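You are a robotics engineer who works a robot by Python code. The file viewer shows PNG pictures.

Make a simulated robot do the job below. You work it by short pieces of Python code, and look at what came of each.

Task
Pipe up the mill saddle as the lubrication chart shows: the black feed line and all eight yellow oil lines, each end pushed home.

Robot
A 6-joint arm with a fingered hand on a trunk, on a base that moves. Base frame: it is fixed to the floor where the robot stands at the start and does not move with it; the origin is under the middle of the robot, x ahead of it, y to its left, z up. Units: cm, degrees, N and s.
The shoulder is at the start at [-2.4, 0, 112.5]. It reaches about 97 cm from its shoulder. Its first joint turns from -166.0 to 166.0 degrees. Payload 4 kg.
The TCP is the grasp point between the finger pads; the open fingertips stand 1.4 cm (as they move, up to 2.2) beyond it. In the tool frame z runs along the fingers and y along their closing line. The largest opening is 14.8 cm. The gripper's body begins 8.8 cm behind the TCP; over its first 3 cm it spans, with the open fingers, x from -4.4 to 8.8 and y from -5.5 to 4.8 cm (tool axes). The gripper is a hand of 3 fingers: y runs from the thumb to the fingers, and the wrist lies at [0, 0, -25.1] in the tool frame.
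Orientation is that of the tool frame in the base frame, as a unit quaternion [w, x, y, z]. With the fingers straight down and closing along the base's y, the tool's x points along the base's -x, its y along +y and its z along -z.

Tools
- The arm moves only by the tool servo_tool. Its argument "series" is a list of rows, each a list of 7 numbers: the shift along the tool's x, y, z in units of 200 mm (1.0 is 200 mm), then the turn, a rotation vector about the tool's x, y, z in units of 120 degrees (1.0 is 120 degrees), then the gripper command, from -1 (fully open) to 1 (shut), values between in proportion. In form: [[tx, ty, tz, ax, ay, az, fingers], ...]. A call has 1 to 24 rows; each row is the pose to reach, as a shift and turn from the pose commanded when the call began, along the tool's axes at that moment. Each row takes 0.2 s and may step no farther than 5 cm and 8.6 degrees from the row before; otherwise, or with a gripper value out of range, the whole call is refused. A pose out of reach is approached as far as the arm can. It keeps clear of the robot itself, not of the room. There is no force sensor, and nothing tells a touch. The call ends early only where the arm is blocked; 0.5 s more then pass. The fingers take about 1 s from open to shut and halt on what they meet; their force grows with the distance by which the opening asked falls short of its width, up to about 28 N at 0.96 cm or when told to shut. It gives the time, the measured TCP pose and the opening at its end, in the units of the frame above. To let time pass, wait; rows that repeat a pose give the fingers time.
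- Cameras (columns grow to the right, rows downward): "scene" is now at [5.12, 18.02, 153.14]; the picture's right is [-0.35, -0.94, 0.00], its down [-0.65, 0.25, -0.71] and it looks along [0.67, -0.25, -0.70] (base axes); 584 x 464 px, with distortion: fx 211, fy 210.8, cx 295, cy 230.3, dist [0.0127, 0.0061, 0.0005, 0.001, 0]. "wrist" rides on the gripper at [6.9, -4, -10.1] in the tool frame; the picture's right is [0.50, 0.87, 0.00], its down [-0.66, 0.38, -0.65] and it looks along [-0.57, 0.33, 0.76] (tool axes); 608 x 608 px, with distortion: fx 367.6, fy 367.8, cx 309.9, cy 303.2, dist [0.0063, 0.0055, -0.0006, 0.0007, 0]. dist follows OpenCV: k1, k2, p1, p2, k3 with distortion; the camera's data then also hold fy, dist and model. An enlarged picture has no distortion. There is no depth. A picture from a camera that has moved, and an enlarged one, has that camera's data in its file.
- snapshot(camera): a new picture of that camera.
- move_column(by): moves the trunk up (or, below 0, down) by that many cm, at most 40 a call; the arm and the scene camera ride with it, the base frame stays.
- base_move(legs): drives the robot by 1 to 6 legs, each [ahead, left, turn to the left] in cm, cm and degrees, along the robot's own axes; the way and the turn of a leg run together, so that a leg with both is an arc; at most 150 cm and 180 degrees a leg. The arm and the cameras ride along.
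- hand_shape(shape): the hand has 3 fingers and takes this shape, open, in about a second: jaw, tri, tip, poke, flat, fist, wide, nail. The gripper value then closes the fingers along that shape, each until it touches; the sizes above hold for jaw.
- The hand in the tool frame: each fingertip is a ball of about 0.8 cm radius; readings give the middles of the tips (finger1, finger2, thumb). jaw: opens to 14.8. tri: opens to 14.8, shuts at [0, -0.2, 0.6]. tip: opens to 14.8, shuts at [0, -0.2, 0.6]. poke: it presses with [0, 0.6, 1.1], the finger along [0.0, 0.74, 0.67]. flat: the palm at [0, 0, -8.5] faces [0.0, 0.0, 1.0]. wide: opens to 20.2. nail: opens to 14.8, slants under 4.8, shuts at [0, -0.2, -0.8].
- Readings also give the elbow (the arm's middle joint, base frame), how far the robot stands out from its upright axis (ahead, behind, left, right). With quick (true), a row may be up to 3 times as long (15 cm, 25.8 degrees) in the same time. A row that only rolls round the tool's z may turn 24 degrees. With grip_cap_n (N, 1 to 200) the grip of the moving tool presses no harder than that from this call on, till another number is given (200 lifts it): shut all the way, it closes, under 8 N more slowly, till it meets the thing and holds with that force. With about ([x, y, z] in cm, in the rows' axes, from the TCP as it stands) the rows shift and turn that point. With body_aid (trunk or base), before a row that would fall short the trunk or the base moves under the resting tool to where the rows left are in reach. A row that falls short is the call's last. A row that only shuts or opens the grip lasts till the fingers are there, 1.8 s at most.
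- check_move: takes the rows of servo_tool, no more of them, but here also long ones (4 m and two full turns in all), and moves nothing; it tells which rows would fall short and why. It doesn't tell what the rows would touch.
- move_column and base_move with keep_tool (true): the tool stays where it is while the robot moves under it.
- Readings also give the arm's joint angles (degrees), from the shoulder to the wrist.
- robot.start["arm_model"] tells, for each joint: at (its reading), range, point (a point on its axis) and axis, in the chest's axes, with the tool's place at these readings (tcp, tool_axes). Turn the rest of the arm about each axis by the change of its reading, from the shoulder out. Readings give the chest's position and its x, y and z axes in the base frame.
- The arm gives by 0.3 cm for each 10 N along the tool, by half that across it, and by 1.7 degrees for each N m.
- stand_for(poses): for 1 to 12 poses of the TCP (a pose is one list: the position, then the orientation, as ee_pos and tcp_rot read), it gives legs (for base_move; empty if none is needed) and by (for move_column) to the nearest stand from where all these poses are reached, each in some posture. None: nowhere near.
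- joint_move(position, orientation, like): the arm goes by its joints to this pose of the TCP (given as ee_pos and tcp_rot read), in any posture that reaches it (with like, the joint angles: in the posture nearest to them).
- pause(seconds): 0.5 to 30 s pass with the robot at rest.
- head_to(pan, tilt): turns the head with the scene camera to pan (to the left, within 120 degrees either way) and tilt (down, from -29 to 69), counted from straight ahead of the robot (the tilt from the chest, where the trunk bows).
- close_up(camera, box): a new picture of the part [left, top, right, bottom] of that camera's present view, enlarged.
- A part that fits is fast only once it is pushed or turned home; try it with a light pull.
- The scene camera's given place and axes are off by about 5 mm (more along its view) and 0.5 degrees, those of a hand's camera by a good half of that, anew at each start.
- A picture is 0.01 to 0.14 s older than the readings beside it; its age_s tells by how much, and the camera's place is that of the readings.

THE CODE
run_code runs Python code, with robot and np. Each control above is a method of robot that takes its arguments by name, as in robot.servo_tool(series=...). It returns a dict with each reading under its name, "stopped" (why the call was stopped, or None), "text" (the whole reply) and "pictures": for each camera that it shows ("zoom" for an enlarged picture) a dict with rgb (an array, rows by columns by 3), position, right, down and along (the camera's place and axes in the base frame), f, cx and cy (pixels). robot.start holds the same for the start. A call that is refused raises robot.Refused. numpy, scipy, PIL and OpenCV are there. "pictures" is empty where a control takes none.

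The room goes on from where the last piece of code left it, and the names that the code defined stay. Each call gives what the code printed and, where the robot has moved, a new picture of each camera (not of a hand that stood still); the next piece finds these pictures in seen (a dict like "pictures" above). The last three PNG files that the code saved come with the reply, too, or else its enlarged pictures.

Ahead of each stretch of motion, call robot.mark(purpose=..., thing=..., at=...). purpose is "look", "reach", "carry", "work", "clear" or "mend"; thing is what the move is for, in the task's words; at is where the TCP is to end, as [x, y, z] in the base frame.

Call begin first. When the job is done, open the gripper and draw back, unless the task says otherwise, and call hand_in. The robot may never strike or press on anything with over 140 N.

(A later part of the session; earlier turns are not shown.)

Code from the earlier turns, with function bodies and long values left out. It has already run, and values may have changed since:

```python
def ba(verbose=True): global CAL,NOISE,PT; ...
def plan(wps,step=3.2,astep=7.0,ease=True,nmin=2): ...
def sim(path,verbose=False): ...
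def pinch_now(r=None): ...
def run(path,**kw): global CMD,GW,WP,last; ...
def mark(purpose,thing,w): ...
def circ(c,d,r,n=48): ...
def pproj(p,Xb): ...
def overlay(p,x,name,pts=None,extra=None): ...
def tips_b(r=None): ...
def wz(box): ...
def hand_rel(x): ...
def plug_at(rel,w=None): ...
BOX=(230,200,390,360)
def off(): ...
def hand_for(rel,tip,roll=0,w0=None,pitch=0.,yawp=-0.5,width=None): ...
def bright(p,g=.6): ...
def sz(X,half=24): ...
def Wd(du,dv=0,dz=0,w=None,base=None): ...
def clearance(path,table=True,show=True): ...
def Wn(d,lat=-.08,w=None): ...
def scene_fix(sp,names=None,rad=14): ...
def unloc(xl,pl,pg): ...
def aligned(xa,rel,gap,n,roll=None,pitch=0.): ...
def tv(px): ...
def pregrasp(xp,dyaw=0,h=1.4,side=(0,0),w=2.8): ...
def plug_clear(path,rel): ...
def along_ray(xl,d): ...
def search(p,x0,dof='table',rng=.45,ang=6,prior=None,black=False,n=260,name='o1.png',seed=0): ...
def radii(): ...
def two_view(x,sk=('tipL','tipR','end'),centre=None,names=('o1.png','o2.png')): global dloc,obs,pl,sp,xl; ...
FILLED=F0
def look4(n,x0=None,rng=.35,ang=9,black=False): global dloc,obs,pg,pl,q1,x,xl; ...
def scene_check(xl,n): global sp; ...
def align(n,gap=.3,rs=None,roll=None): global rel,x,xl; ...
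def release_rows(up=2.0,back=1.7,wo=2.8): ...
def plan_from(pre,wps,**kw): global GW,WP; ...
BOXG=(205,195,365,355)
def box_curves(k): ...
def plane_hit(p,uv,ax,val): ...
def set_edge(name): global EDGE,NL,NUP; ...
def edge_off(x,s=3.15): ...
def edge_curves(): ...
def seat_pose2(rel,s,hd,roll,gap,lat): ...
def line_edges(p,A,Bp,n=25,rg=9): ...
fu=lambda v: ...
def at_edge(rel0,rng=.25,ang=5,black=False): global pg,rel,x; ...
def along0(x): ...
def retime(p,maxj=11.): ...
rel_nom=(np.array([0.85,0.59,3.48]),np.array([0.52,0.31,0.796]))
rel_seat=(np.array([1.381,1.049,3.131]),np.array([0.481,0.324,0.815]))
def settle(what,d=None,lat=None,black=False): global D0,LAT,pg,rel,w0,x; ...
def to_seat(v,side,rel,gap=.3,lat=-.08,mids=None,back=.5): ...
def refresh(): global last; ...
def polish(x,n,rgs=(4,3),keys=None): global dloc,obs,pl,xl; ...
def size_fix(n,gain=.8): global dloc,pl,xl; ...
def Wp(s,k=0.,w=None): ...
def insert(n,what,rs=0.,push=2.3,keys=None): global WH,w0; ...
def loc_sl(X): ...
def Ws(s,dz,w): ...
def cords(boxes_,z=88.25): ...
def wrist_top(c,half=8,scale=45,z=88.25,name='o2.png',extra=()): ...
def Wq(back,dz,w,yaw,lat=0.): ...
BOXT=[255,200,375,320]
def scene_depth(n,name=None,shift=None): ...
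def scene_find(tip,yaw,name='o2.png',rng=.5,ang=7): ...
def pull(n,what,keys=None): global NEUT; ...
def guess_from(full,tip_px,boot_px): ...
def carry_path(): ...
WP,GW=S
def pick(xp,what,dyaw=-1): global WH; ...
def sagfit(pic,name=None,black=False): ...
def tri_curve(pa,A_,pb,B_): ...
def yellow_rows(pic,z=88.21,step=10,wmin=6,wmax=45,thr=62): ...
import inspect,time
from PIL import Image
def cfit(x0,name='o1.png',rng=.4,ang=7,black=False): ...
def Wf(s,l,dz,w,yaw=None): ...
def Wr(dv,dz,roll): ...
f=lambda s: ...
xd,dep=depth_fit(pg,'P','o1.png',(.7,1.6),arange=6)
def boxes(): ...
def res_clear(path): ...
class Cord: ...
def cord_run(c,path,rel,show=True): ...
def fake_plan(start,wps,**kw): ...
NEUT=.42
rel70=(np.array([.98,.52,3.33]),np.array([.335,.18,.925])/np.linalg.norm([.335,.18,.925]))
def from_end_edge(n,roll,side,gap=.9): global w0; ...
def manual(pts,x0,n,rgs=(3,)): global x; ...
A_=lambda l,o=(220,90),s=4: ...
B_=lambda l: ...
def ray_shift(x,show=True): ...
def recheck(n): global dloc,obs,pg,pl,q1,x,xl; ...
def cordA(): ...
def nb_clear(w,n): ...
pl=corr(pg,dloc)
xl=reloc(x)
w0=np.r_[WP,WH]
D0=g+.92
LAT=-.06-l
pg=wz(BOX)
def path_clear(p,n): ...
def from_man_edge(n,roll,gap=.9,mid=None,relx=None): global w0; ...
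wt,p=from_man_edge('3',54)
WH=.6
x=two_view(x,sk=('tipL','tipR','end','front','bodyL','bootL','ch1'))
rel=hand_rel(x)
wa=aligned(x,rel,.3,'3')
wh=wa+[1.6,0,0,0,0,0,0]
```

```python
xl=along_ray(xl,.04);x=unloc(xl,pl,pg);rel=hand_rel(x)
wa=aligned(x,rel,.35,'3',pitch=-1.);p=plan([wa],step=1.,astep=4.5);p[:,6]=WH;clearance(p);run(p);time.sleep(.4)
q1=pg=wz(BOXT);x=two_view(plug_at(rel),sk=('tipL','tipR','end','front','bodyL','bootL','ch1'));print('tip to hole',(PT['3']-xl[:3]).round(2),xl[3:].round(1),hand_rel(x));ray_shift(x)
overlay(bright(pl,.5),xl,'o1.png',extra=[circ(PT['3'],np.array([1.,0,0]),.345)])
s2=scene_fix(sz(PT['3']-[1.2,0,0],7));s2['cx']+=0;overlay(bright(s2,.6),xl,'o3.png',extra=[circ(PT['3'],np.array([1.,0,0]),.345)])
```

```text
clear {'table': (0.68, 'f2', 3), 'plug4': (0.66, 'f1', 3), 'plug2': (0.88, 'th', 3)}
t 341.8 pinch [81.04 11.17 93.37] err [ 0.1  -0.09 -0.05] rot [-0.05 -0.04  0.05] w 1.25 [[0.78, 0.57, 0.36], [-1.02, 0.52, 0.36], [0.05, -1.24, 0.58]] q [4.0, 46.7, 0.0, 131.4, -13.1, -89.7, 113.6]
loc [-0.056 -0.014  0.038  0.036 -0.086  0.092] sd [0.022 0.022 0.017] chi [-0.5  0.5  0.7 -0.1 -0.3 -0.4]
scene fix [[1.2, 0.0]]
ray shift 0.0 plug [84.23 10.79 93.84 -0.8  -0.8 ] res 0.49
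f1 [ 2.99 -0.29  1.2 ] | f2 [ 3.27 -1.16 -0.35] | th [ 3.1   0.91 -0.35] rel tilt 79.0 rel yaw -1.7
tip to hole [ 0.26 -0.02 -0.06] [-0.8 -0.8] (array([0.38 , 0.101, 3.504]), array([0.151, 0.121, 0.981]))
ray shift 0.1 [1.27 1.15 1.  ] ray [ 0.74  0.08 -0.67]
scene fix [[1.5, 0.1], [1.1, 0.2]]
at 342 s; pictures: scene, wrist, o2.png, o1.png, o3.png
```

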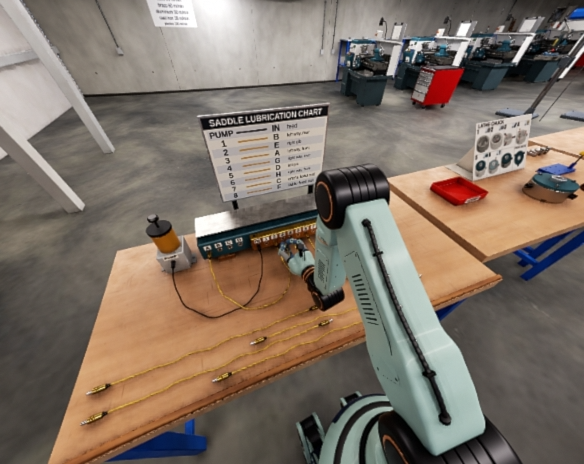

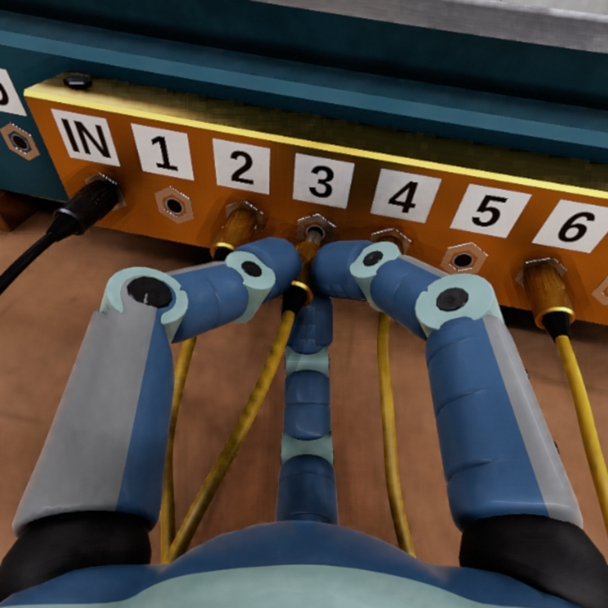

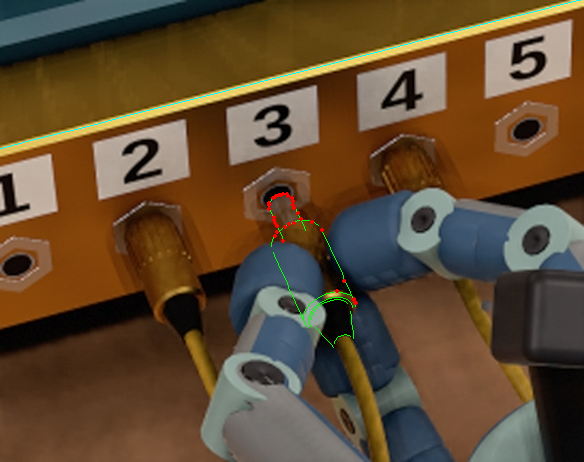

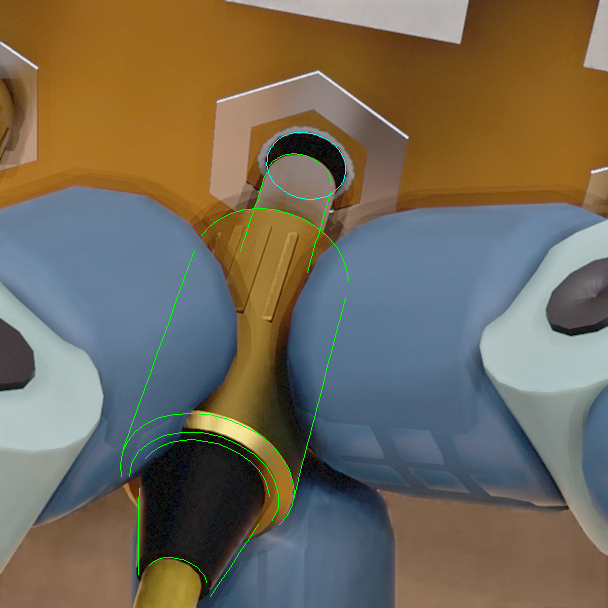

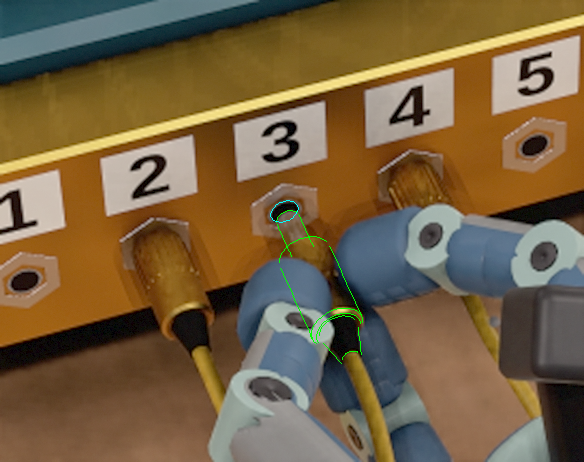

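```python
ok=insert('3','yellow oil line A-3',rs=.04,push=2.4);print(ok,dep)
```

```text
t 343.1 pinch [81.63 11.24 93.54] err [-0.14  0.01  0.15] rot [-0.13 -0.05 -0.03] w 1.24 [[0.81, 0.55, 0.51], [-1.02, 0.52, 0.36], [0.05, -1.24, 0.58]] q [3.8, 46.7, 0.0, 130.4, -12.8, -88.8, 113.8]
loc [-0.099  0.     0.062 -0.019  0.024  0.024] sd [0.023 0.025 0.043] chi [-0.8  0.1  0.5 -0.1]
3 depth 0.42 yaw,pitch [-2.8 -2.7] off [ 0.01 -0.01] score 0.45
f1 [ 2.92 -0.16  1.27] | f2 [ 3.32 -1.08 -0.26] | th [ 3.26  0.99 -0.26] rel tilt 78.2 rel yaw -4.6
cam [ 71.87   9.76 103.44]
t 344.6 pinch [82.95 11.06 93.28] err [-0.63 -0.22 -0.07] rot [-0.2  -0.08  0.06] w 1.47 [[0.62, 0.47, 0.27], [-0.86, 0.35, 0.3], [-0.04, -1.02, 0.29]] q [3.8, 47.1, 0.0, 128.0, -12.9, -86.8, 114.2]
loc [-0.116  0.    -0.049  0.003 -0.047 -0.008] sd [0.035 0.027 0.064] chi [-0.3 -0. ]
3 depth 1.36 yaw,pitch [-1.3  0.4] off [-0.03 -0.01] score 0.42
f1 [ 2.89 -0.24  1.09] | f2 [ 3.14 -0.88 -0.23] | th [ 3.18  0.72 -0.2 ] rel tilt 77.4 rel yaw -1.4
cam [ 73.02   9.61 103.37]
t 345.5 pinch [82.63 11.12 93.24] err [ 0.27 -0.11 -0.15] rot [-0.15 -0.27  0.18] w 1.4 [[0.69, 0.49, 0.33], [-1.0, 0.5, 0.41], [0.02, -1.3, 0.41]] q [3.7, 47.0, 0.0, 128.8, -12.7, -87.6, 114.0]
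loc [-0.094 -0.019 -0.043  0.01  -0.039 -0.004] sd [0.035 0.027 0.064] chi [-0.2 -0. ]
3 depth 1.35 yaw,pitch [-1.4  0.1] off [-0.02 -0.01] score 0.46
f1 [ 3.1  -0.23  1.11] | f2 [ 3.31 -1.09 -0.33] | th [ 3.38  0.98 -0.35] rel tilt 77.6 rel yaw -1.9
cam [ 72.82   9.67 103.34]
True 1.3468127250555342
at 345 s; pictures: scene, wrist, o1.png, o2.png, o3.png
```

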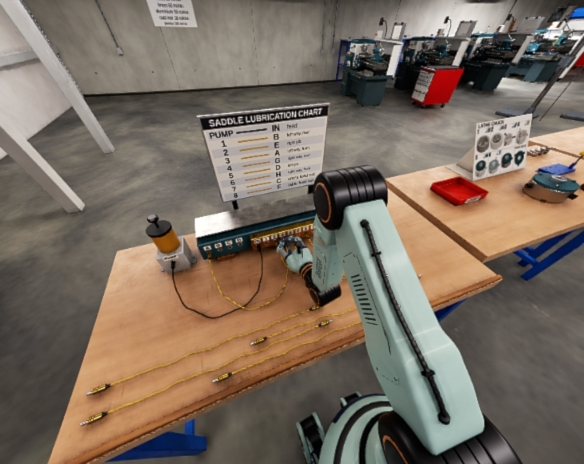

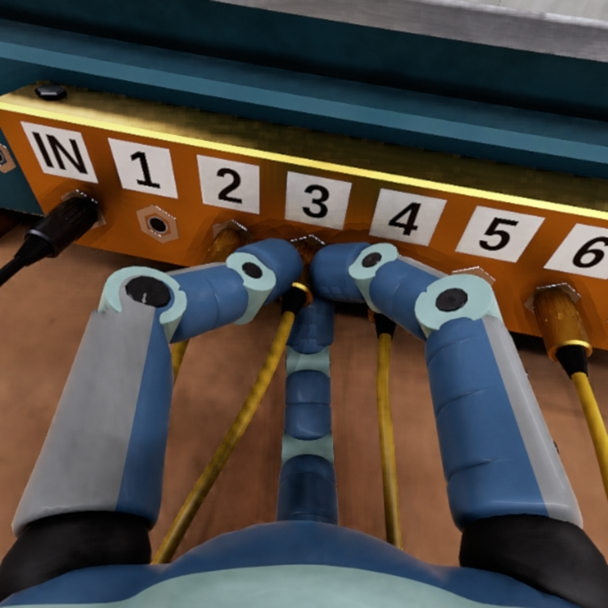

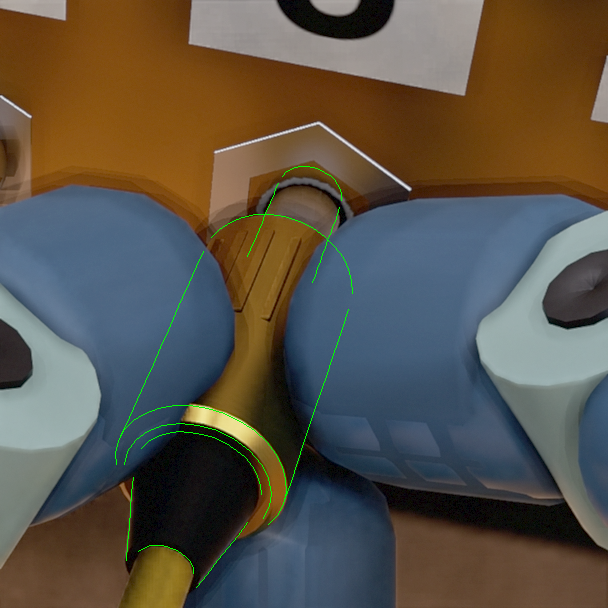

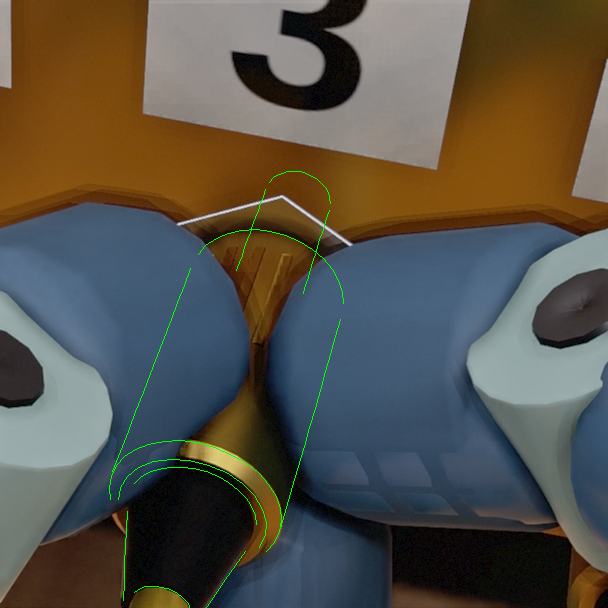

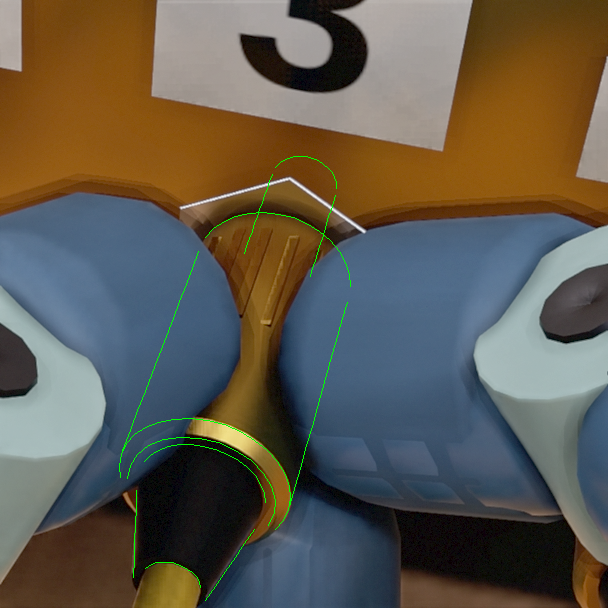

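```python
FILLED.add('3');xs=scene_find((57.8,69.5),90);hov=pregrasp(xs,dyaw=-1,h=1.4,w=2.7)
def out_rolled(sg=1):
    a=Wd(NEUT,w=1.6);b=Wd(NEUT-.15,0,.03,w=2.1);c=Wd(NEUT-2.0,-.35*sg,.35,w=2.2);d=Wd(NEUT-3.2,-1.0*sg,2.4,w=2.3);d[4]-=4
    e=Wd(NEUT-4.5,-.9*sg,7,w=2.6);e[4]-=10;e[5]*=.8
    return np.array([a,b]),[c,d,e]
pre,wps=out_rolled()
m2=np.array([70,35,102,42,60,18,2.7]);m3=hov+[2.2,-5,4.5,-10,0,2,0]
p=plan_from(pre,[*wps,m2,m3,hov],step=4.5,astep=7.8);p=retime(p,14);print(sim(p));clearance(p[1:]);path_clear(p[1:10],'1');print(p.round(1))
```

```text
plug [57.61 69.28 88.63 89.73  0.01] score 1.17 1.15 res 0.51
{'n': 22, 'err': np.float64(0.0), 'maxstep': np.float64(9.2), 'j6': (-90, -31), 'j4': 142, 'end': array([-47.,  43.,   0., 103., -64., -32.,  88.])}
clear {'manifold': (0.62, 'f1', 0), 'table': (0.46, 'f2', 0), 'plug3': (0.07, 'th', 0), 'plug4': (0.31, 'f1', 0), 'plug2': (0.29, 'th', 0)}
neighbours {'3plug': (0.07, 'th', 0), '3cord': (0.44, 'th', 1), '4plug': (0.31, 'f1', 0), '4cord': (-0.46, 'body', 0), '2plug': (0.26, 'th', 0), '2cord': (0.62, 'th', 0)}
[[ 82.7  11.2  93.4   0.9  79.9  54.    1.6]
 [ 82.6  11.2  93.4   0.9  79.9  54.    2.1]
 [ 81.1  11.   93.6   0.9  79.9  54.    2.2]
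 [ 79.2  10.2  96.7   0.9  74.6  53.5   2.4]
 [ 78.6  10.3  99.6   0.9  71.2  46.8   2.5]
 [ 77.6  10.8 100.7   1.6  68.5  40.1   2.6]
 [ 76.4  13.2 101.2   5.7  66.4  35.1   2.6]
 [ 75.3  16.5 101.5  11.3  64.9  31.4   2.7]
 [ 74.3  20.1 101.7  17.5  63.7  28.3   2.7]
 [ 73.3  23.9 101.8  24.   62.7  25.5   2.7]
 [ 72.2  27.9 101.9  30.6  61.8  22.9   2.7]
 [ 71.   32.  102.   37.2  60.8  20.2   2.7]
 [ 69.6  36.  102.   43.5  59.7  17.2   2.7]
 [ 68.2  40.  101.6  49.2  58.5  14.3   2.7]
 [ 66.7  44.  100.9  54.5  57.3  11.6   2.7]
 [ 65.2  47.8  99.9  59.5  56.2   9.2   2.7]
 [ 63.7  51.7  98.6  64.6  55.3   6.9   2.7]
 [ 62.2  55.4  97.2  69.8  54.5   4.8   2.7]
 [ 60.6  59.1  95.5  75.4  54.1   2.9   2.7]
 [ 59.2  62.6  93.5  81.5  54.    1.3   2.7]
 [ 58.   65.3  91.   86.9  54.    0.3   2.7]
 [ 57.6  66.1  90.   88.7  54.    0.    2.7]]
at 345 s; pictures: o2.png
```

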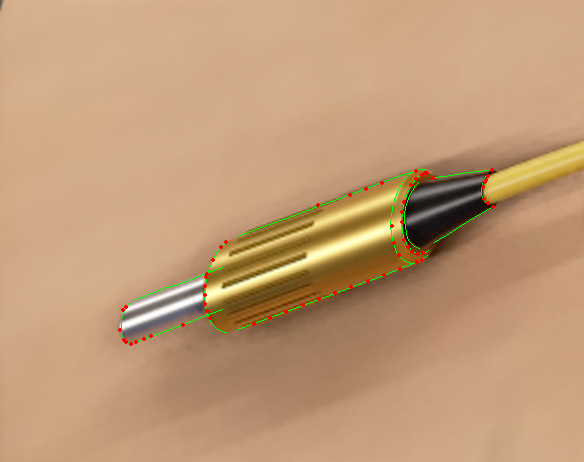

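```python
r_=p[2]+(p[3]-p[2])*.42;r_[0]-=.35;r_[1]-=.3;p2=np.vstack([p[:3],r_,p[3:]]);path_clear(p2[2:8],'1')
mark('clear','yellow oil line A-3',p2[5]);run(p2[:2],grip_cap_n=5)
mark('reach','yellow oil line B-1: left plug',hov);run(p2[2:],grip_cap_n=5);time.sleep(.4)
pg=wz(BOXG);xp=search(pg,xs);print((xp-xs).round(2))
full=wz((0,0,608,608));uv=pproj(full,PT['P']-[1,0,0])[0];print(uv)
if 20<uv[0]<588 and 20<uv[1]<588: Image.fromarray(bright(wz((uv[0]-25,uv[1]-25,uv[0]+25,uv[1]+25)),.5)['rgb']).save('o2.png')
Image.fromarray(bright(sz(PT['3']-[2,0,0],18),.7)['rgb']).resize((1168,928),Image.BICUBIC).save('o3.png')
```

```text
neighbours {'3plug': (0.31, 'th', 0), '3cord': (0.18, 'f2', 1), '4plug': (0.42, 'f1', 0), '4cord': (-0.75, 'f2', 1)}
t 346.4 pinch [82.57 11.23 93.42] err [ 0.01 -0.01 -0.  ] rot [-0.12 -0.08  0.13] w 1.97 [[1.04, 0.69, 0.41], [-1.21, 0.69, 0.47], [0.01, -1.47, 0.4]] q [3.7, 46.9, 0.0, 128.9, -12.7, -87.5, 114.0]
t 351.1 pinch [57.5  66.06 89.98] err [-0.1  -0.08 -0.05] rot [-0.32 -0.21 -0.12] w 2.82 [[1.86, 1.06, 0.62], [-1.79, 1.04, 0.47], [0.03, -2.05, 0.51]] q [-47.1, 43.3, 0.0, 103.4, -64.7, -31.9, 88.2]
plug [57.54 69.22 88.63 89.81  0.  ] score 1.07 1.06 res 0.82
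[-0.07 -0.07 -0.    0.08 -0.  ]
[451.552 833.415]
at 351 s; pictures: scene, wrist, o1.png, o3.png
```

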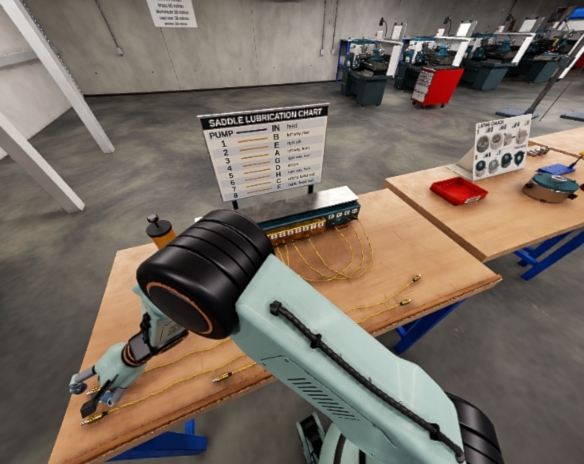

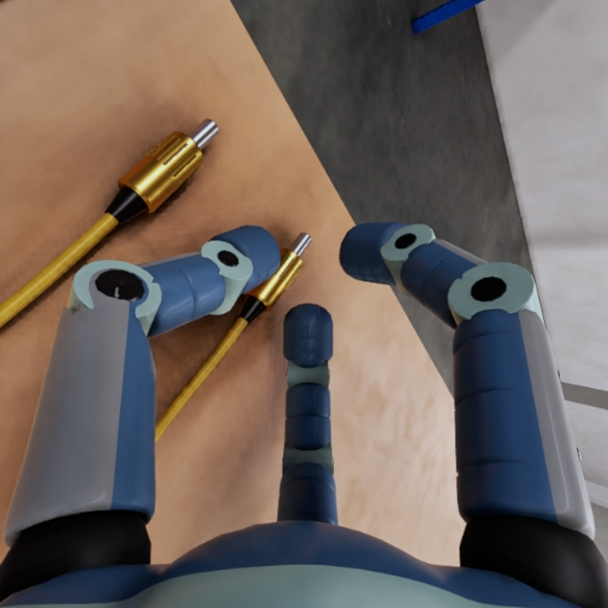

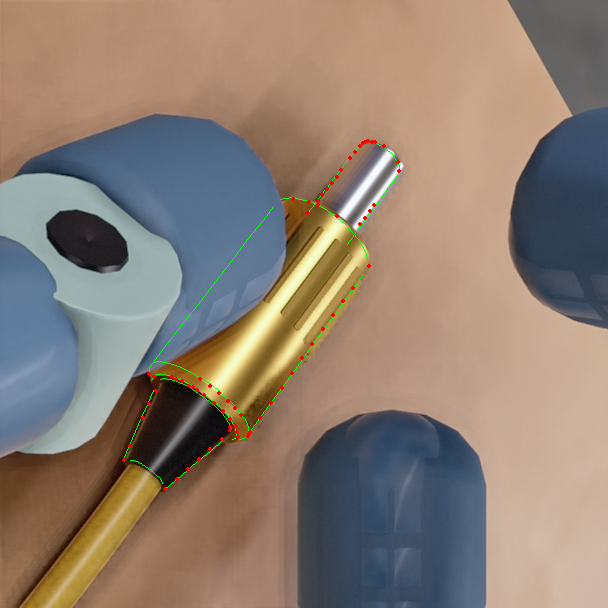

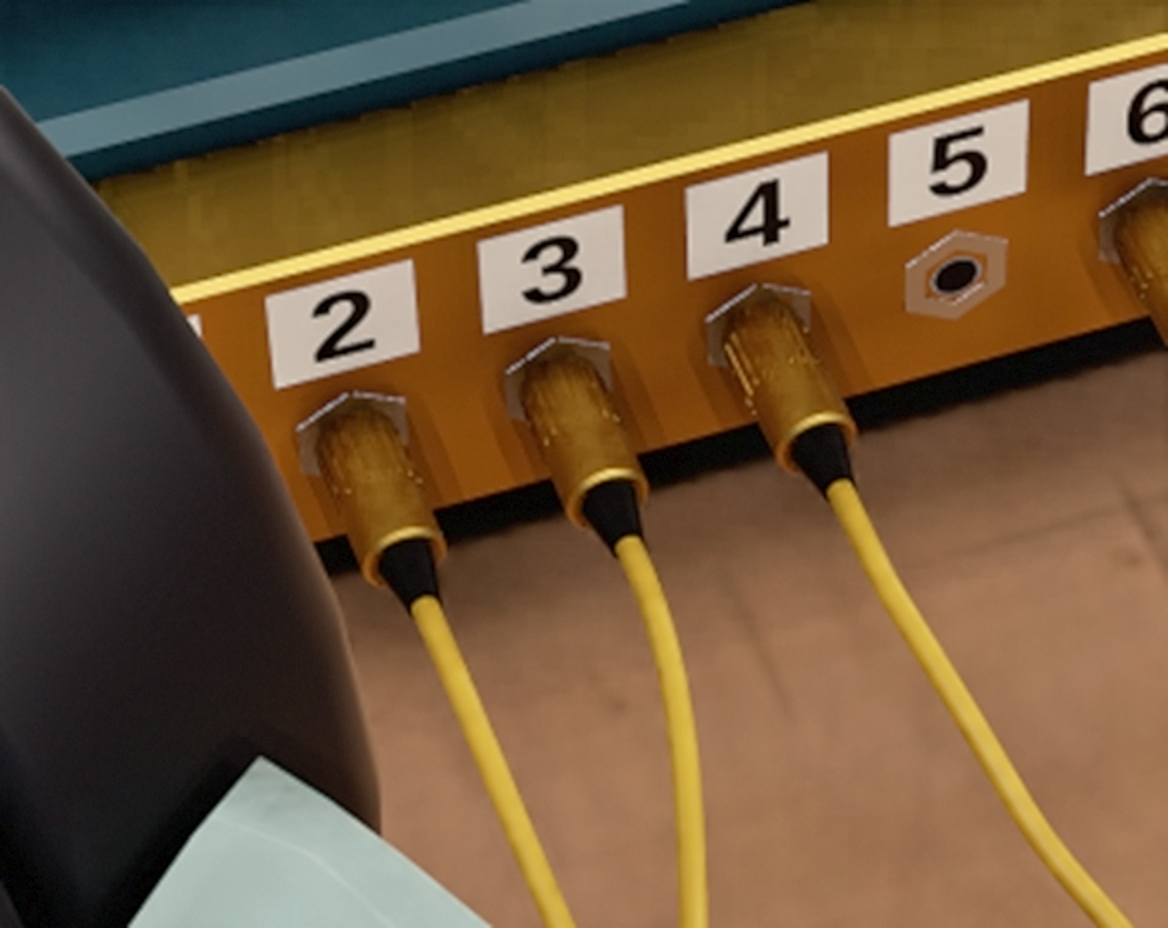

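```python
ok=pick(xp,'yellow oil line B-1: left plug');print(ok);time.sleep(.2);pg=wz(BOXG);x=cfit(plug_at(rel_nom),rng=.3,ang=5);print(tips_b())
set_edge('left');WH=1.;relq=(np.array([1.05,.6,3.33]),np.array([.58,.32,.749])/np.linalg.norm([.58,.32,.749]))
wsL=seat_pose2(relq,-2.15,0,-35,.45,0);a=np.r_[WP,WH]
p=plan([a+[.6,-.1,3,-1,0,0,0],[67.5,61.5,97.5,60,54,-10,1],[79,48,102,24,52,-25,1],wsL+[-3.5,-.1,1.2,6,0,2,0],wsL],step=2.6,astep=6.6);p=retime(p,15);p[:,6]=WH
print(wsL.round(2),sim(p));clearance(p[2:]);res_clear(p);plug_clear(p,relq)
c=Cord([[57.55,69.3,88.63],[57.2,6.6,88.63]]);o_=cord_run(c,p,relq);print(c.X[::3].round(1))
```

```text
t 352.6 pinch [57.64 65.9  88.64] err [ 0.07 -0.21  0.2 ] rot [-0.05 -0.04  0.09] w 1.96 [[0.97, 0.61, 0.41], [-1.19, 0.78, 0.4], [0.0, -1.33, 0.46]] q [-46.7, 45.3, 0.0, 102.8, -63.0, -33.1, 86.1]
radii [1.15 1.42 1.33]
True
plug [57.65 69.17 88.67 90.63  0.16] score 1.0 1.01 res 0.57
centred [57.67 69.19 88.64 90.63  0.16]
f1 [ 2.2  -0.01  1.73] | f2 [ 3.3  -1.21  0.29] | th [3.19 1.21 0.24] rel tilt 53.8 rel yaw 1.7
[[57.706 66.984 90.365]
 [58.913 65.902 88.928]
 [56.492 65.983 88.871]]
[ 90.13  40.79 101.76  -0.9   49.03 -35.     1.  ] {'n': 24, 'err': np.float64(0.0), 'maxstep': np.float64(14.8), 'j6': (-60, -21), 'j4': 108, 'end': array([-42.,  49.,   0.,  67., 106., -60., -53.])}
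clear {'slab': (0.93, 'th', 21)}
reservoir (0.92, 'f1', 23)
plug clear (np.float64(0.51), 'slab', 23)
u v z yaw roll | Myaw Mpitch Ffwd Fleft Fup
[[ 58  66  89  89   0   1   8   0   5 -27]
 [ 58  66  91  88   0  -4 -10  -3   3 -31]
 [ 60  65  93  84  -1  -7 -21  -7   3 -34]
 [ 62  65  95  78  -3  -9 -27  -8   3 -35]
 [ 64  64  96  72  -5 -10 -31  -8   5 -36]
 [ 65  63  96  69  -6 -10 -32  -8   5 -37]
 [ 66  63  97  66  -8 -11 -34  -9   6 -37]
 [ 66  62  97  63  -9 -12 -36  -9   7 -38]
 [ 67  62  97  60 -10 -12 -37 -10   8 -38]
 [ 68  61  98  57 -11 -13 -38 -10   9 -38]
 [ 69  60  98  55 -12 -14 -40 -10   9 -38]
 [ 71  58  99  49 -14 -17 -42  -9  11 -38]
 [ 72  56 100  44 -16 -20 -43  -8  13 -38]
 [ 74  54 100  39 -18 -23 -44  -8  15 -38]
 [ 75  52 101  35 -20 -26 -45  -8  16 -38]
 [ 77  50 102  30 -22 -28 -46  -8  18 -38]
 [ 78  49 102  25 -24 -30 -47  -8  19 -38]
 [ 80  47 102  21 -26 -31 -48  -8  21 -39]
 [ 82  45 102  17 -28 -33 -49  -8  22 -39]
 [ 83  43 103  13 -30 -34 -50  -8  24 -39]
 [ 85  41 103   8 -32 -34 -51  -9  25 -39]
 [ 87  41 103   4 -34 -31 -55 -10  25 -40]
 [ 89  41 102   0 -35 -27 -57 -12  25 -41]
 [ 90  41 102  -1 -35 -25 -57 -12  24 -41]]
[[ 93.6  40.6 101.6]
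 [ 87.   40.4 100.4]
 [ 82.8  39.5  95.7]
 [ 78.2  38.3  91.4]
 [ 72.7  36.8  88.8]
 [ 66.7  34.7  88.2]
 [ 61.5  31.1  88.2]
 [ 58.2  25.8  88.2]
 [ 57.2  19.5  88.2]
 [ 57.2  13.2  88.3]
 [ 57.2   6.3  88.6]]
at 353 s; pictures: scene, wrist, o1.png
```

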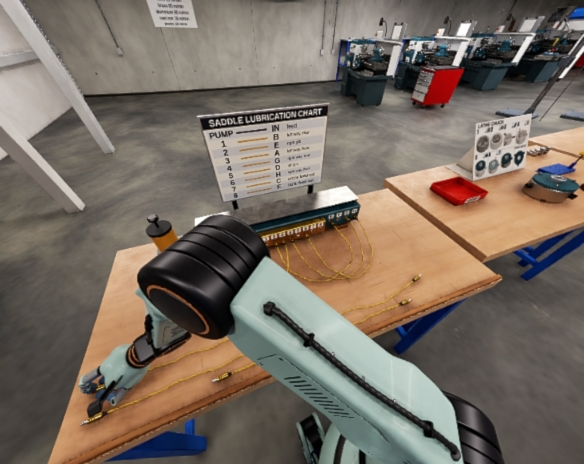

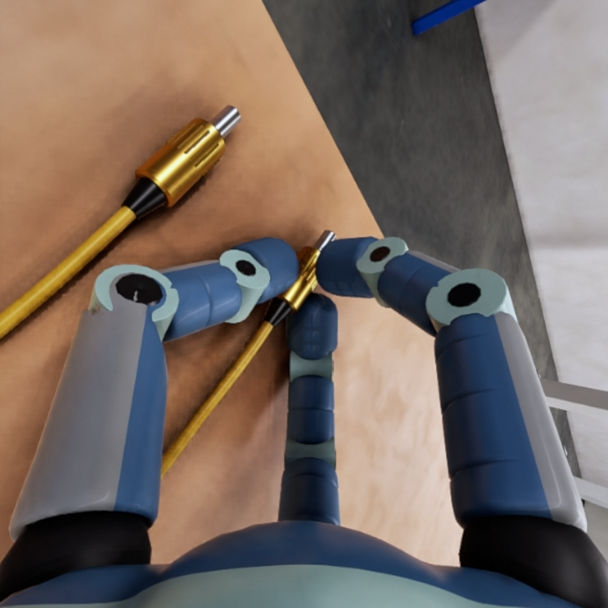

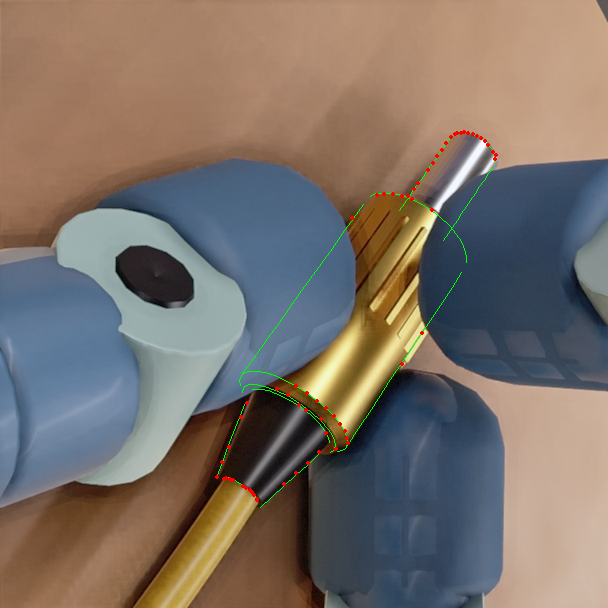

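```python
relq=(np.array([.97,.58,3.38]),np.array([.55,.31,.775])/np.linalg.norm([.55,.31,.775]))
wsL=seat_pose2(relq,-2.15,0,-35,.42,-.05)
p=plan([a+[.6,-.1,3,-2,0,0,0],[67.5,61.5,97.5,53,54,-4,1],[79,48,102,14,52,-14,1],wsL+[-3.5,-.1,1.2,1,0,6,0],wsL],step=2.7,astep=6.8);p=retime(p,15.5);p[:,6]=WH
print(wsL.round(2),sim(p));clearance(p[2:]);res_clear(p);plug_clear(p,relq)
c=Cord([[57.55,69.3,88.63],[57.2,6.6,88.63]]);o_=cord_run(c,p,relq,False);print(o_[:,5].round(0))
if len(p)<=24:
    mark('carry','yellow oil line B-1: to the slab edge to settle the plug',wsL)
    run(p,grip_cap_n=5);print(radii());time.sleep(.3)
    pg=wz(BOX);x=cfit(plug_at(relq));print(edge_off(x),edge_off(x,1.4));overlay(bright(pg),x,'o1.png',extra=edge_curves())
```

```text
[ 90.13  40.71 101.72  -0.46  51.1  -35.     1.  ] {'n': 25, 'err': np.float64(0.0), 'maxstep': np.float64(14.0), 'j6': (-58, -20), 'j4': 108, 'end': array([-42.,  48.,   0.,  70., 102., -58., -49.])}
clear {'slab': (0.83, 'th', 22)}
reservoir (1.03, 'f1', 24)
plug clear (np.float64(0.48), 'slab', 24)
[  2.  -2.  -4.  -4.  -4.  -4.  -3.  -3.  -3.  -3.  -2.  -3.  -4.  -6.  -8. -10. -12. -13. -15. -18. -21. -24. -26. -26. -25.]
at 353 s; pictures: none, as the robot has not moved
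```

```python
def fit24(wps,step,astep,maxj,start=None):
    for k in np.arange(1,1.6,.03):
        p=plan(wps,step=min(step*k,4.7),astep=min(astep*k,8.2));p=retime(p,maxj*k)
        if len(p)<=24: break
    return p
p=fit24([a+[.6,-.1,3,-2,0,0,0],[67.5,61.5,97.5,53,54,-4,1],[79,48,102,14,52,-14,1],wsL+[-3.5,-.1,1.2,1,0,6,0],wsL],2.7,6.8,15.5);p[:,6]=WH
print(sim(p));clearance(p[2:]);res_clear(p)
mark('carry','yellow oil line B-1: to the slab edge to settle the plug',wsL)
run(p,grip_cap_n=5);print(radii());time.sleep(.3)
pg=wz(BOX);x=cfit(plug_at(relq));print(edge_off(x),edge_off(x,1.4));overlay(bright(pg),x,'o1.png',extra=edge_curves())
```

```text
{'n': 24, 'err': np.float64(0.0), 'maxstep': np.float64(15.3), 'j6': (-58, -20), 'j4': 108, 'end': array([-42.,  48.,   0.,  70., 102., -58., -49.])}
clear {'slab': (0.83, 'th', 21)}
reservoir (1.03, 'f1', 23)
t 357.9 pinch [ 90.39  40.79 101.47] err [ 0.26  0.08 -0.24] rot [ 0.08  0.13 -0.06] w 1.49 [[0.87, 0.54, 0.38], [-1.22, 0.71, 0.56], [0.05, -1.39, 0.54]] q [-41.4, 48.4, 0.0, 69.7, 102.3, -57.8, -49.1]
[1.02 1.41 1.39]
plug [ 93.76  40.83 101.64   1.54   4.07] score 0.9 0.89 res 0.76
centred [ 93.76  40.83 101.64   1.54   4.07]
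f1 [ 2.19 -0.02  1.59] | f2 [ 3.23 -1.23  0.21] | th [3.24 1.23 0.26] rel tilt 46.5 rel yaw -0.7
(0.38, 0.19) (0.52, 0.2)
at 358 s; pictures: scene, wrist, o1.png
```

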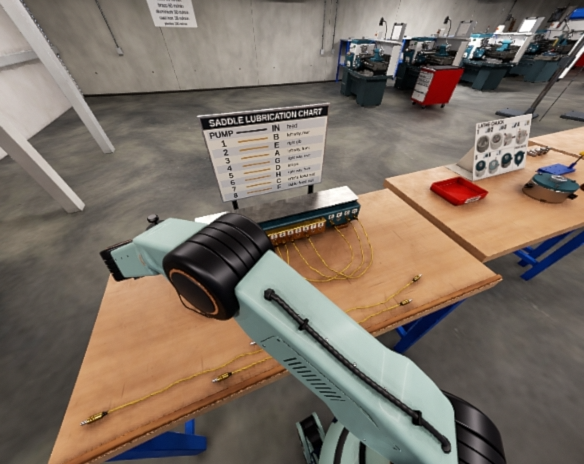

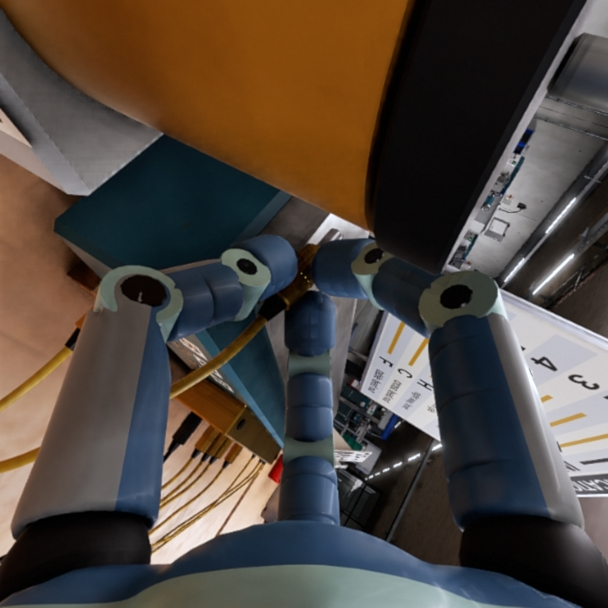

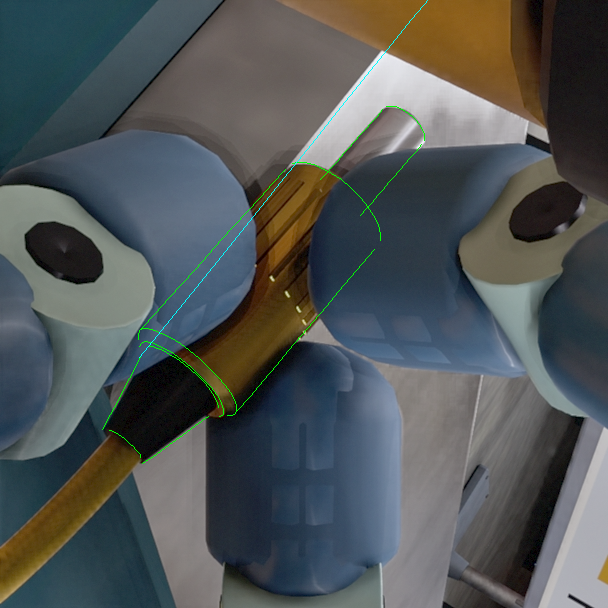

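```python
def settle_left(what,dz_edge=0.):
    global w0,D0,LAT,pg,x,rel
    g,l=edge_off(x);g-=dz_edge;w0=np.r_[WP,WH];D0=g+.98;e=(pinch_now()-WP[:3]);g0=g
    def Wq(d,lat,roll): w=Wn(d,lat);w[5]=roll;return w
    a=g+.2;r0=w0[5];rows=[Wq(a/2,-l*.6,r0-1),Wq(a,-l,r0-2)],[Wq(a+(D0-a)*s,-l-.14*s,r0-2-s) for s in(.42,.83,1)];res_clear(rows[0]+rows[1])
    mark('work',what+': settle plug in the grip',rows[1][-1]);run(rows[0],grip_cap_n=5);run(rows[1],grip_cap_n=1);print('radii',radii(),WP.round(2));time.sleep(.6)
    pg=wz(BOX);x=cfit(plug_at(rel_seat),rng=.3,ang=6);rel=hand_rel(x);print(edge_off(x),edge_off(x,1.4),rel,tips_b().round(2))
settle_left('yellow oil line B-1',-.03)
```

```text
reservoir (0.91, 'f1', 2)
t 358.6 pinch [ 90.24  40.39 101.15] err [ 0.11  0.12 -0.09] rot [ 0.13 -0.09 -0.06] w 1.46 [[0.87, 0.54, 0.38], [-1.11, 0.78, 0.45], [0.05, -1.28, 0.53]] q [-41.6, 49.2, 0.0, 69.6, 101.2, -59.0, -49.6]
t 359.7 pinch [ 90.28  39.8  100.5 ] err [ 0.15 -0.02 -0.1 ] rot [-0.11  0.05 -0.  ] w 1.47 [[1.31, 0.77, 0.44], [-1.33, 0.75, 0.57], [0.05, -1.28, 0.53]] q [-41.3, 49.4, 0.0, 70.5, 100.2, -59.3, -49.3]
radii [1.52 1.53 1.28] [ 90.13  39.82 100.6   -0.46  51.1  -38.  ]
plug [ 93.85  39.72 101.18  -6.24   0.18] score 1.03 1.04 res 0.5
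centred [ 93.77  39.9  101.22  -6.24   0.18]
f1 [2.15 0.16 1.16] | f2 [ 3.27 -1.23 -0.78] | th [ 3.4   1.21 -0.61] rel tilt 54.5 rel yaw -4.7
(-0.02, -0.18) (-0.09, -0.34) (array([1.397, 1.188, 2.862]), array([0.461, 0.36 , 0.811])) [[ 91.72  40.98 102.03]
 [ 90.36  38.81 101.36]
 [ 90.45  40.84  99.98]]
at 360 s; pictures: scene, wrist, o1.png
```

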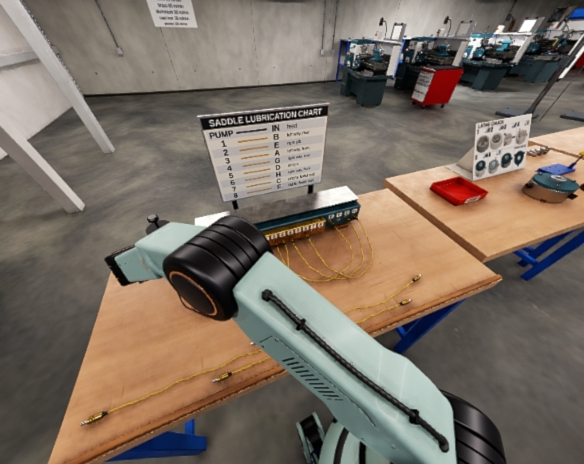

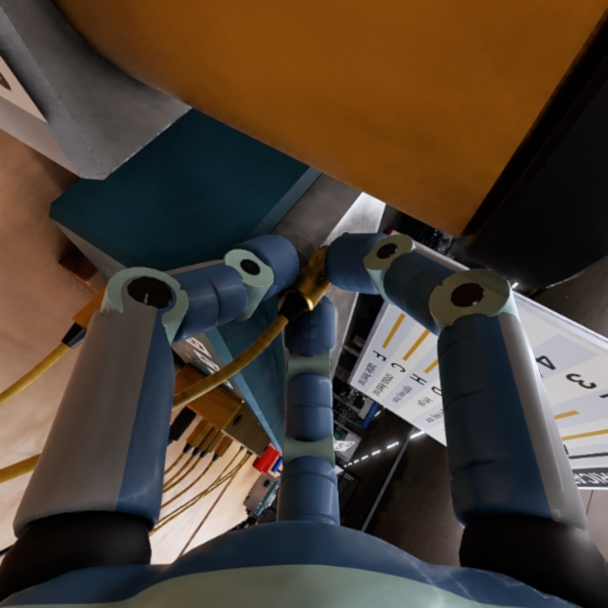

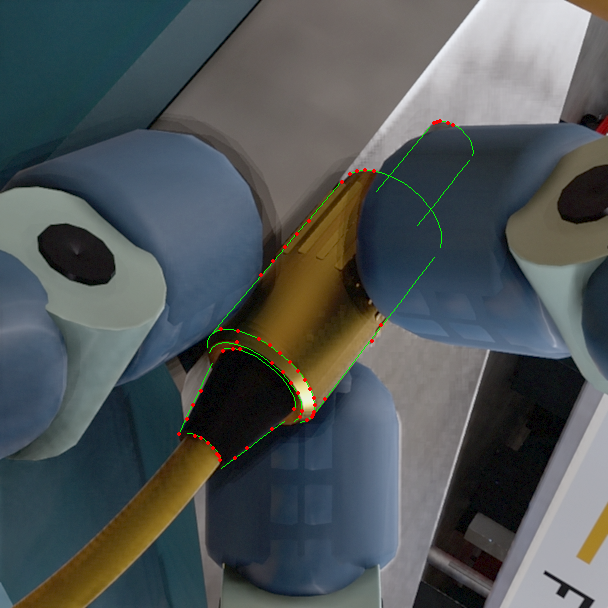

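```python
for roll in(-10,-20,-28,-35):
    w=hand_for(rel70,PT['B']+[1.3,0,0],roll,width=.6);print(roll,nb_clear(w,'B'),{k:v for k,v in clearance([w],show=False).items() if 'plug' not in k})
def from_end_edge(n,roll,side,gap=.9,dv=0.):
    global w0
    w0=np.r_[WP,WH];wt=hand_for(rel70,PT[n]-[gap,0,0],roll,width=.6)
    pre=np.array([Wn(0,0,.6),Wn(-.2,0,.6),Wn(-.7,0,.6)]);a=pre[-1];f=lambda s:a+(wt-a)*s
    m1=f(.12);m1[:3]=a[:3]+[-2.2,-.1*side,1.1]
    m2=f(.7);m2[:3]=[min(wt[0]-.9,82.4),f(.85)[1]+dv,98.9]
    m3=wt.copy();m3[0]-=.9;m3[2]+=.25;m3[1]+=dv
    p=plan_from(pre,[m1,m2,m3,wt],step=2.5,astep=7);p[:,6]=.6;p=retime(p,13);p[:,6]=.6
    print(wt.round(2),sim(p));clearance(p[3:]);plug_clear(p[3:],rel70);res_clear(p);path_clear(p[3:],n);return wt,p
wt,p=from_end_edge('B',-24,1,dv=-.6)
```

```text
-10 {'Aplug': (0.5, 'th'), 'Acord': (-0.58, 'th')} {'saddle': (0.36, 'f1', 0)}
-20 {'Acord': (-0.97, 'th')} {'saddle': (0.36, 'f1', 0)}
-28 {'Acord': (-0.63, 'th')} {'saddle': (0.36, 'f1', 0), 'footL': (1.37, 'th', 0)}
-35 {'Acord': (-1.04, 'th')} {'saddle': (0.36, 'f1', 0), 'footL': (1.25, 'th', 0)}
[ 83.29  33.71  93.07  -1.23  67.96 -24.     0.6 ] {'n': 13, 'err': np.float64(0.0), 'maxstep': np.float64(10.2), 'j6': (-61, -55), 'j4': 111, 'end': array([-38.,  44.,   0., 109.,  57., -61.,  13.])}
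clear {'slab': (0.22, 'th', 0)}
plug clear (np.float64(0.62), 'slab', 0)
reservoir (0.94, 'f1', 1)
neighbours {'Acord': (-0.67, 'th', 9)}
at 360 s; pictures: none, as the robot has not moved
```

```python
WH=.6;mark('carry','yellow oil line B-1: to port B',wt)
run(p,grip_cap_n=9);print(radii());time.sleep(.4);rel=rel70;look4('B');ray_shift(x)
```

```text
t 362.9 pinch [83.57 33.65 92.97] err [ 0.28 -0.06 -0.09] rot [-0.06 -0.05 -0.01] w 1.45 [[1.1, 0.58, 0.51], [-1.04, 0.74, 0.51], [0.03, -1.2, 0.41]] q [-37.9, 44.7, 0.0, 108.5, 56.3, -60.9, 13.2]
[1.24 1.28 1.2 ]
plug [87.08 33.69 94.03 -0.81  6.47] score 1.05 1.05 res 0.5
f1 [2.65 0.27 1.26] | f2 [ 3.43 -0.97 -0.3 ] | th [ 3.63  1.24 -0.29] rel tilt 61.9 rel yaw -2.2
loc [-0.021 -0.028 -0.026  0.002 -0.033  0.021] sd [0.024 0.026 0.048] chi [ 0.4 -0.3 -0.5  0.2]
['B', 'D'] tip to hole [ 0.44  0.28 -0.22] yaw,pitch [-0.8  6.5] rel [1.08 1.01 3.45]
scene fix []
ray shift -0.2 [1.15 1.15 1.21] ray [ 0.63 -0.72 -0.3 ]
at 363 s; pictures: scene, wrist, o1.png, o2.png
```

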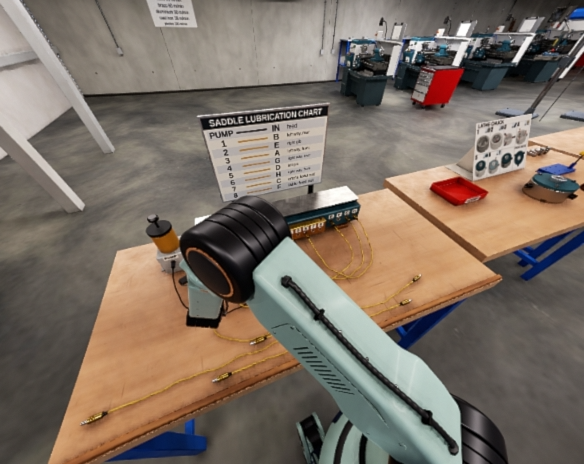

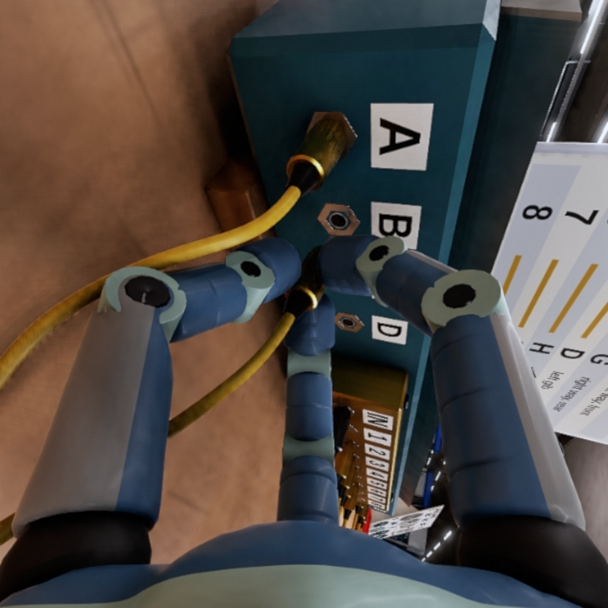

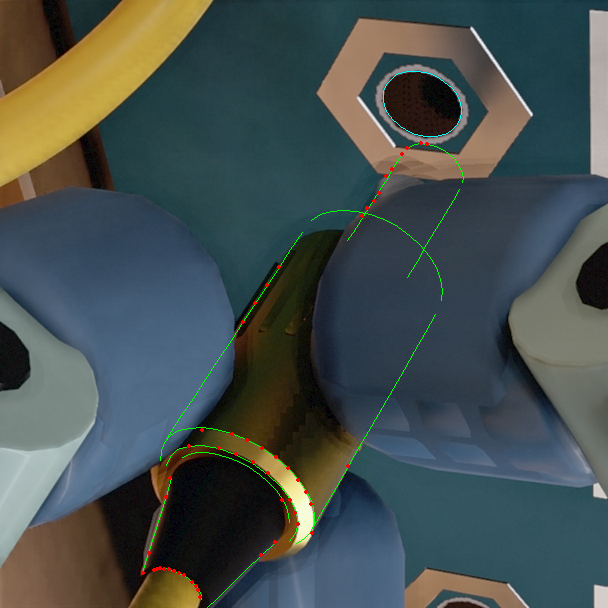

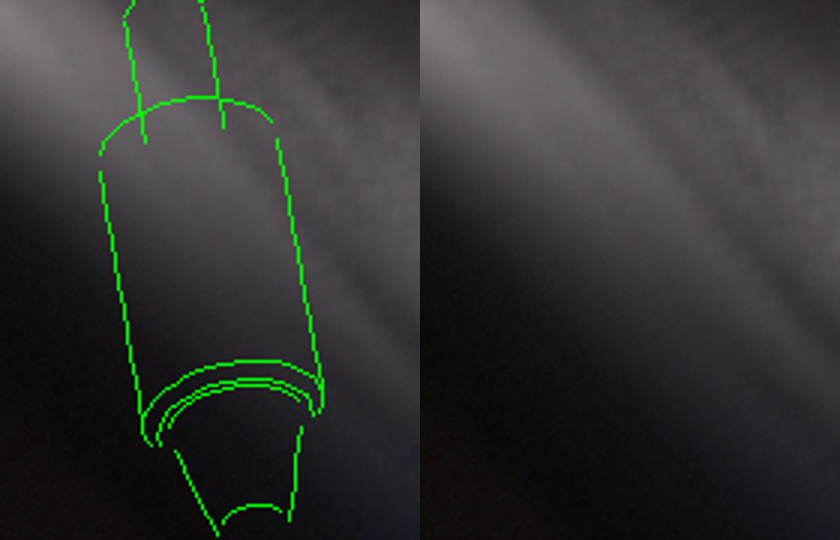

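```python
pt_=wz((298,220,348,270));pr_=wz((278,276,326,324))
Image.fromarray(bright(pt_,.4)['rgb']).resize((1216,1216),Image.BICUBIC).save('o1.png');Image.fromarray(bright(pr_,.45)['rgb']).resize((1216,1216),Image.BICUBIC).save('o2.png')
```

```text
at 363 s; pictures: o1.png, o2.png
```

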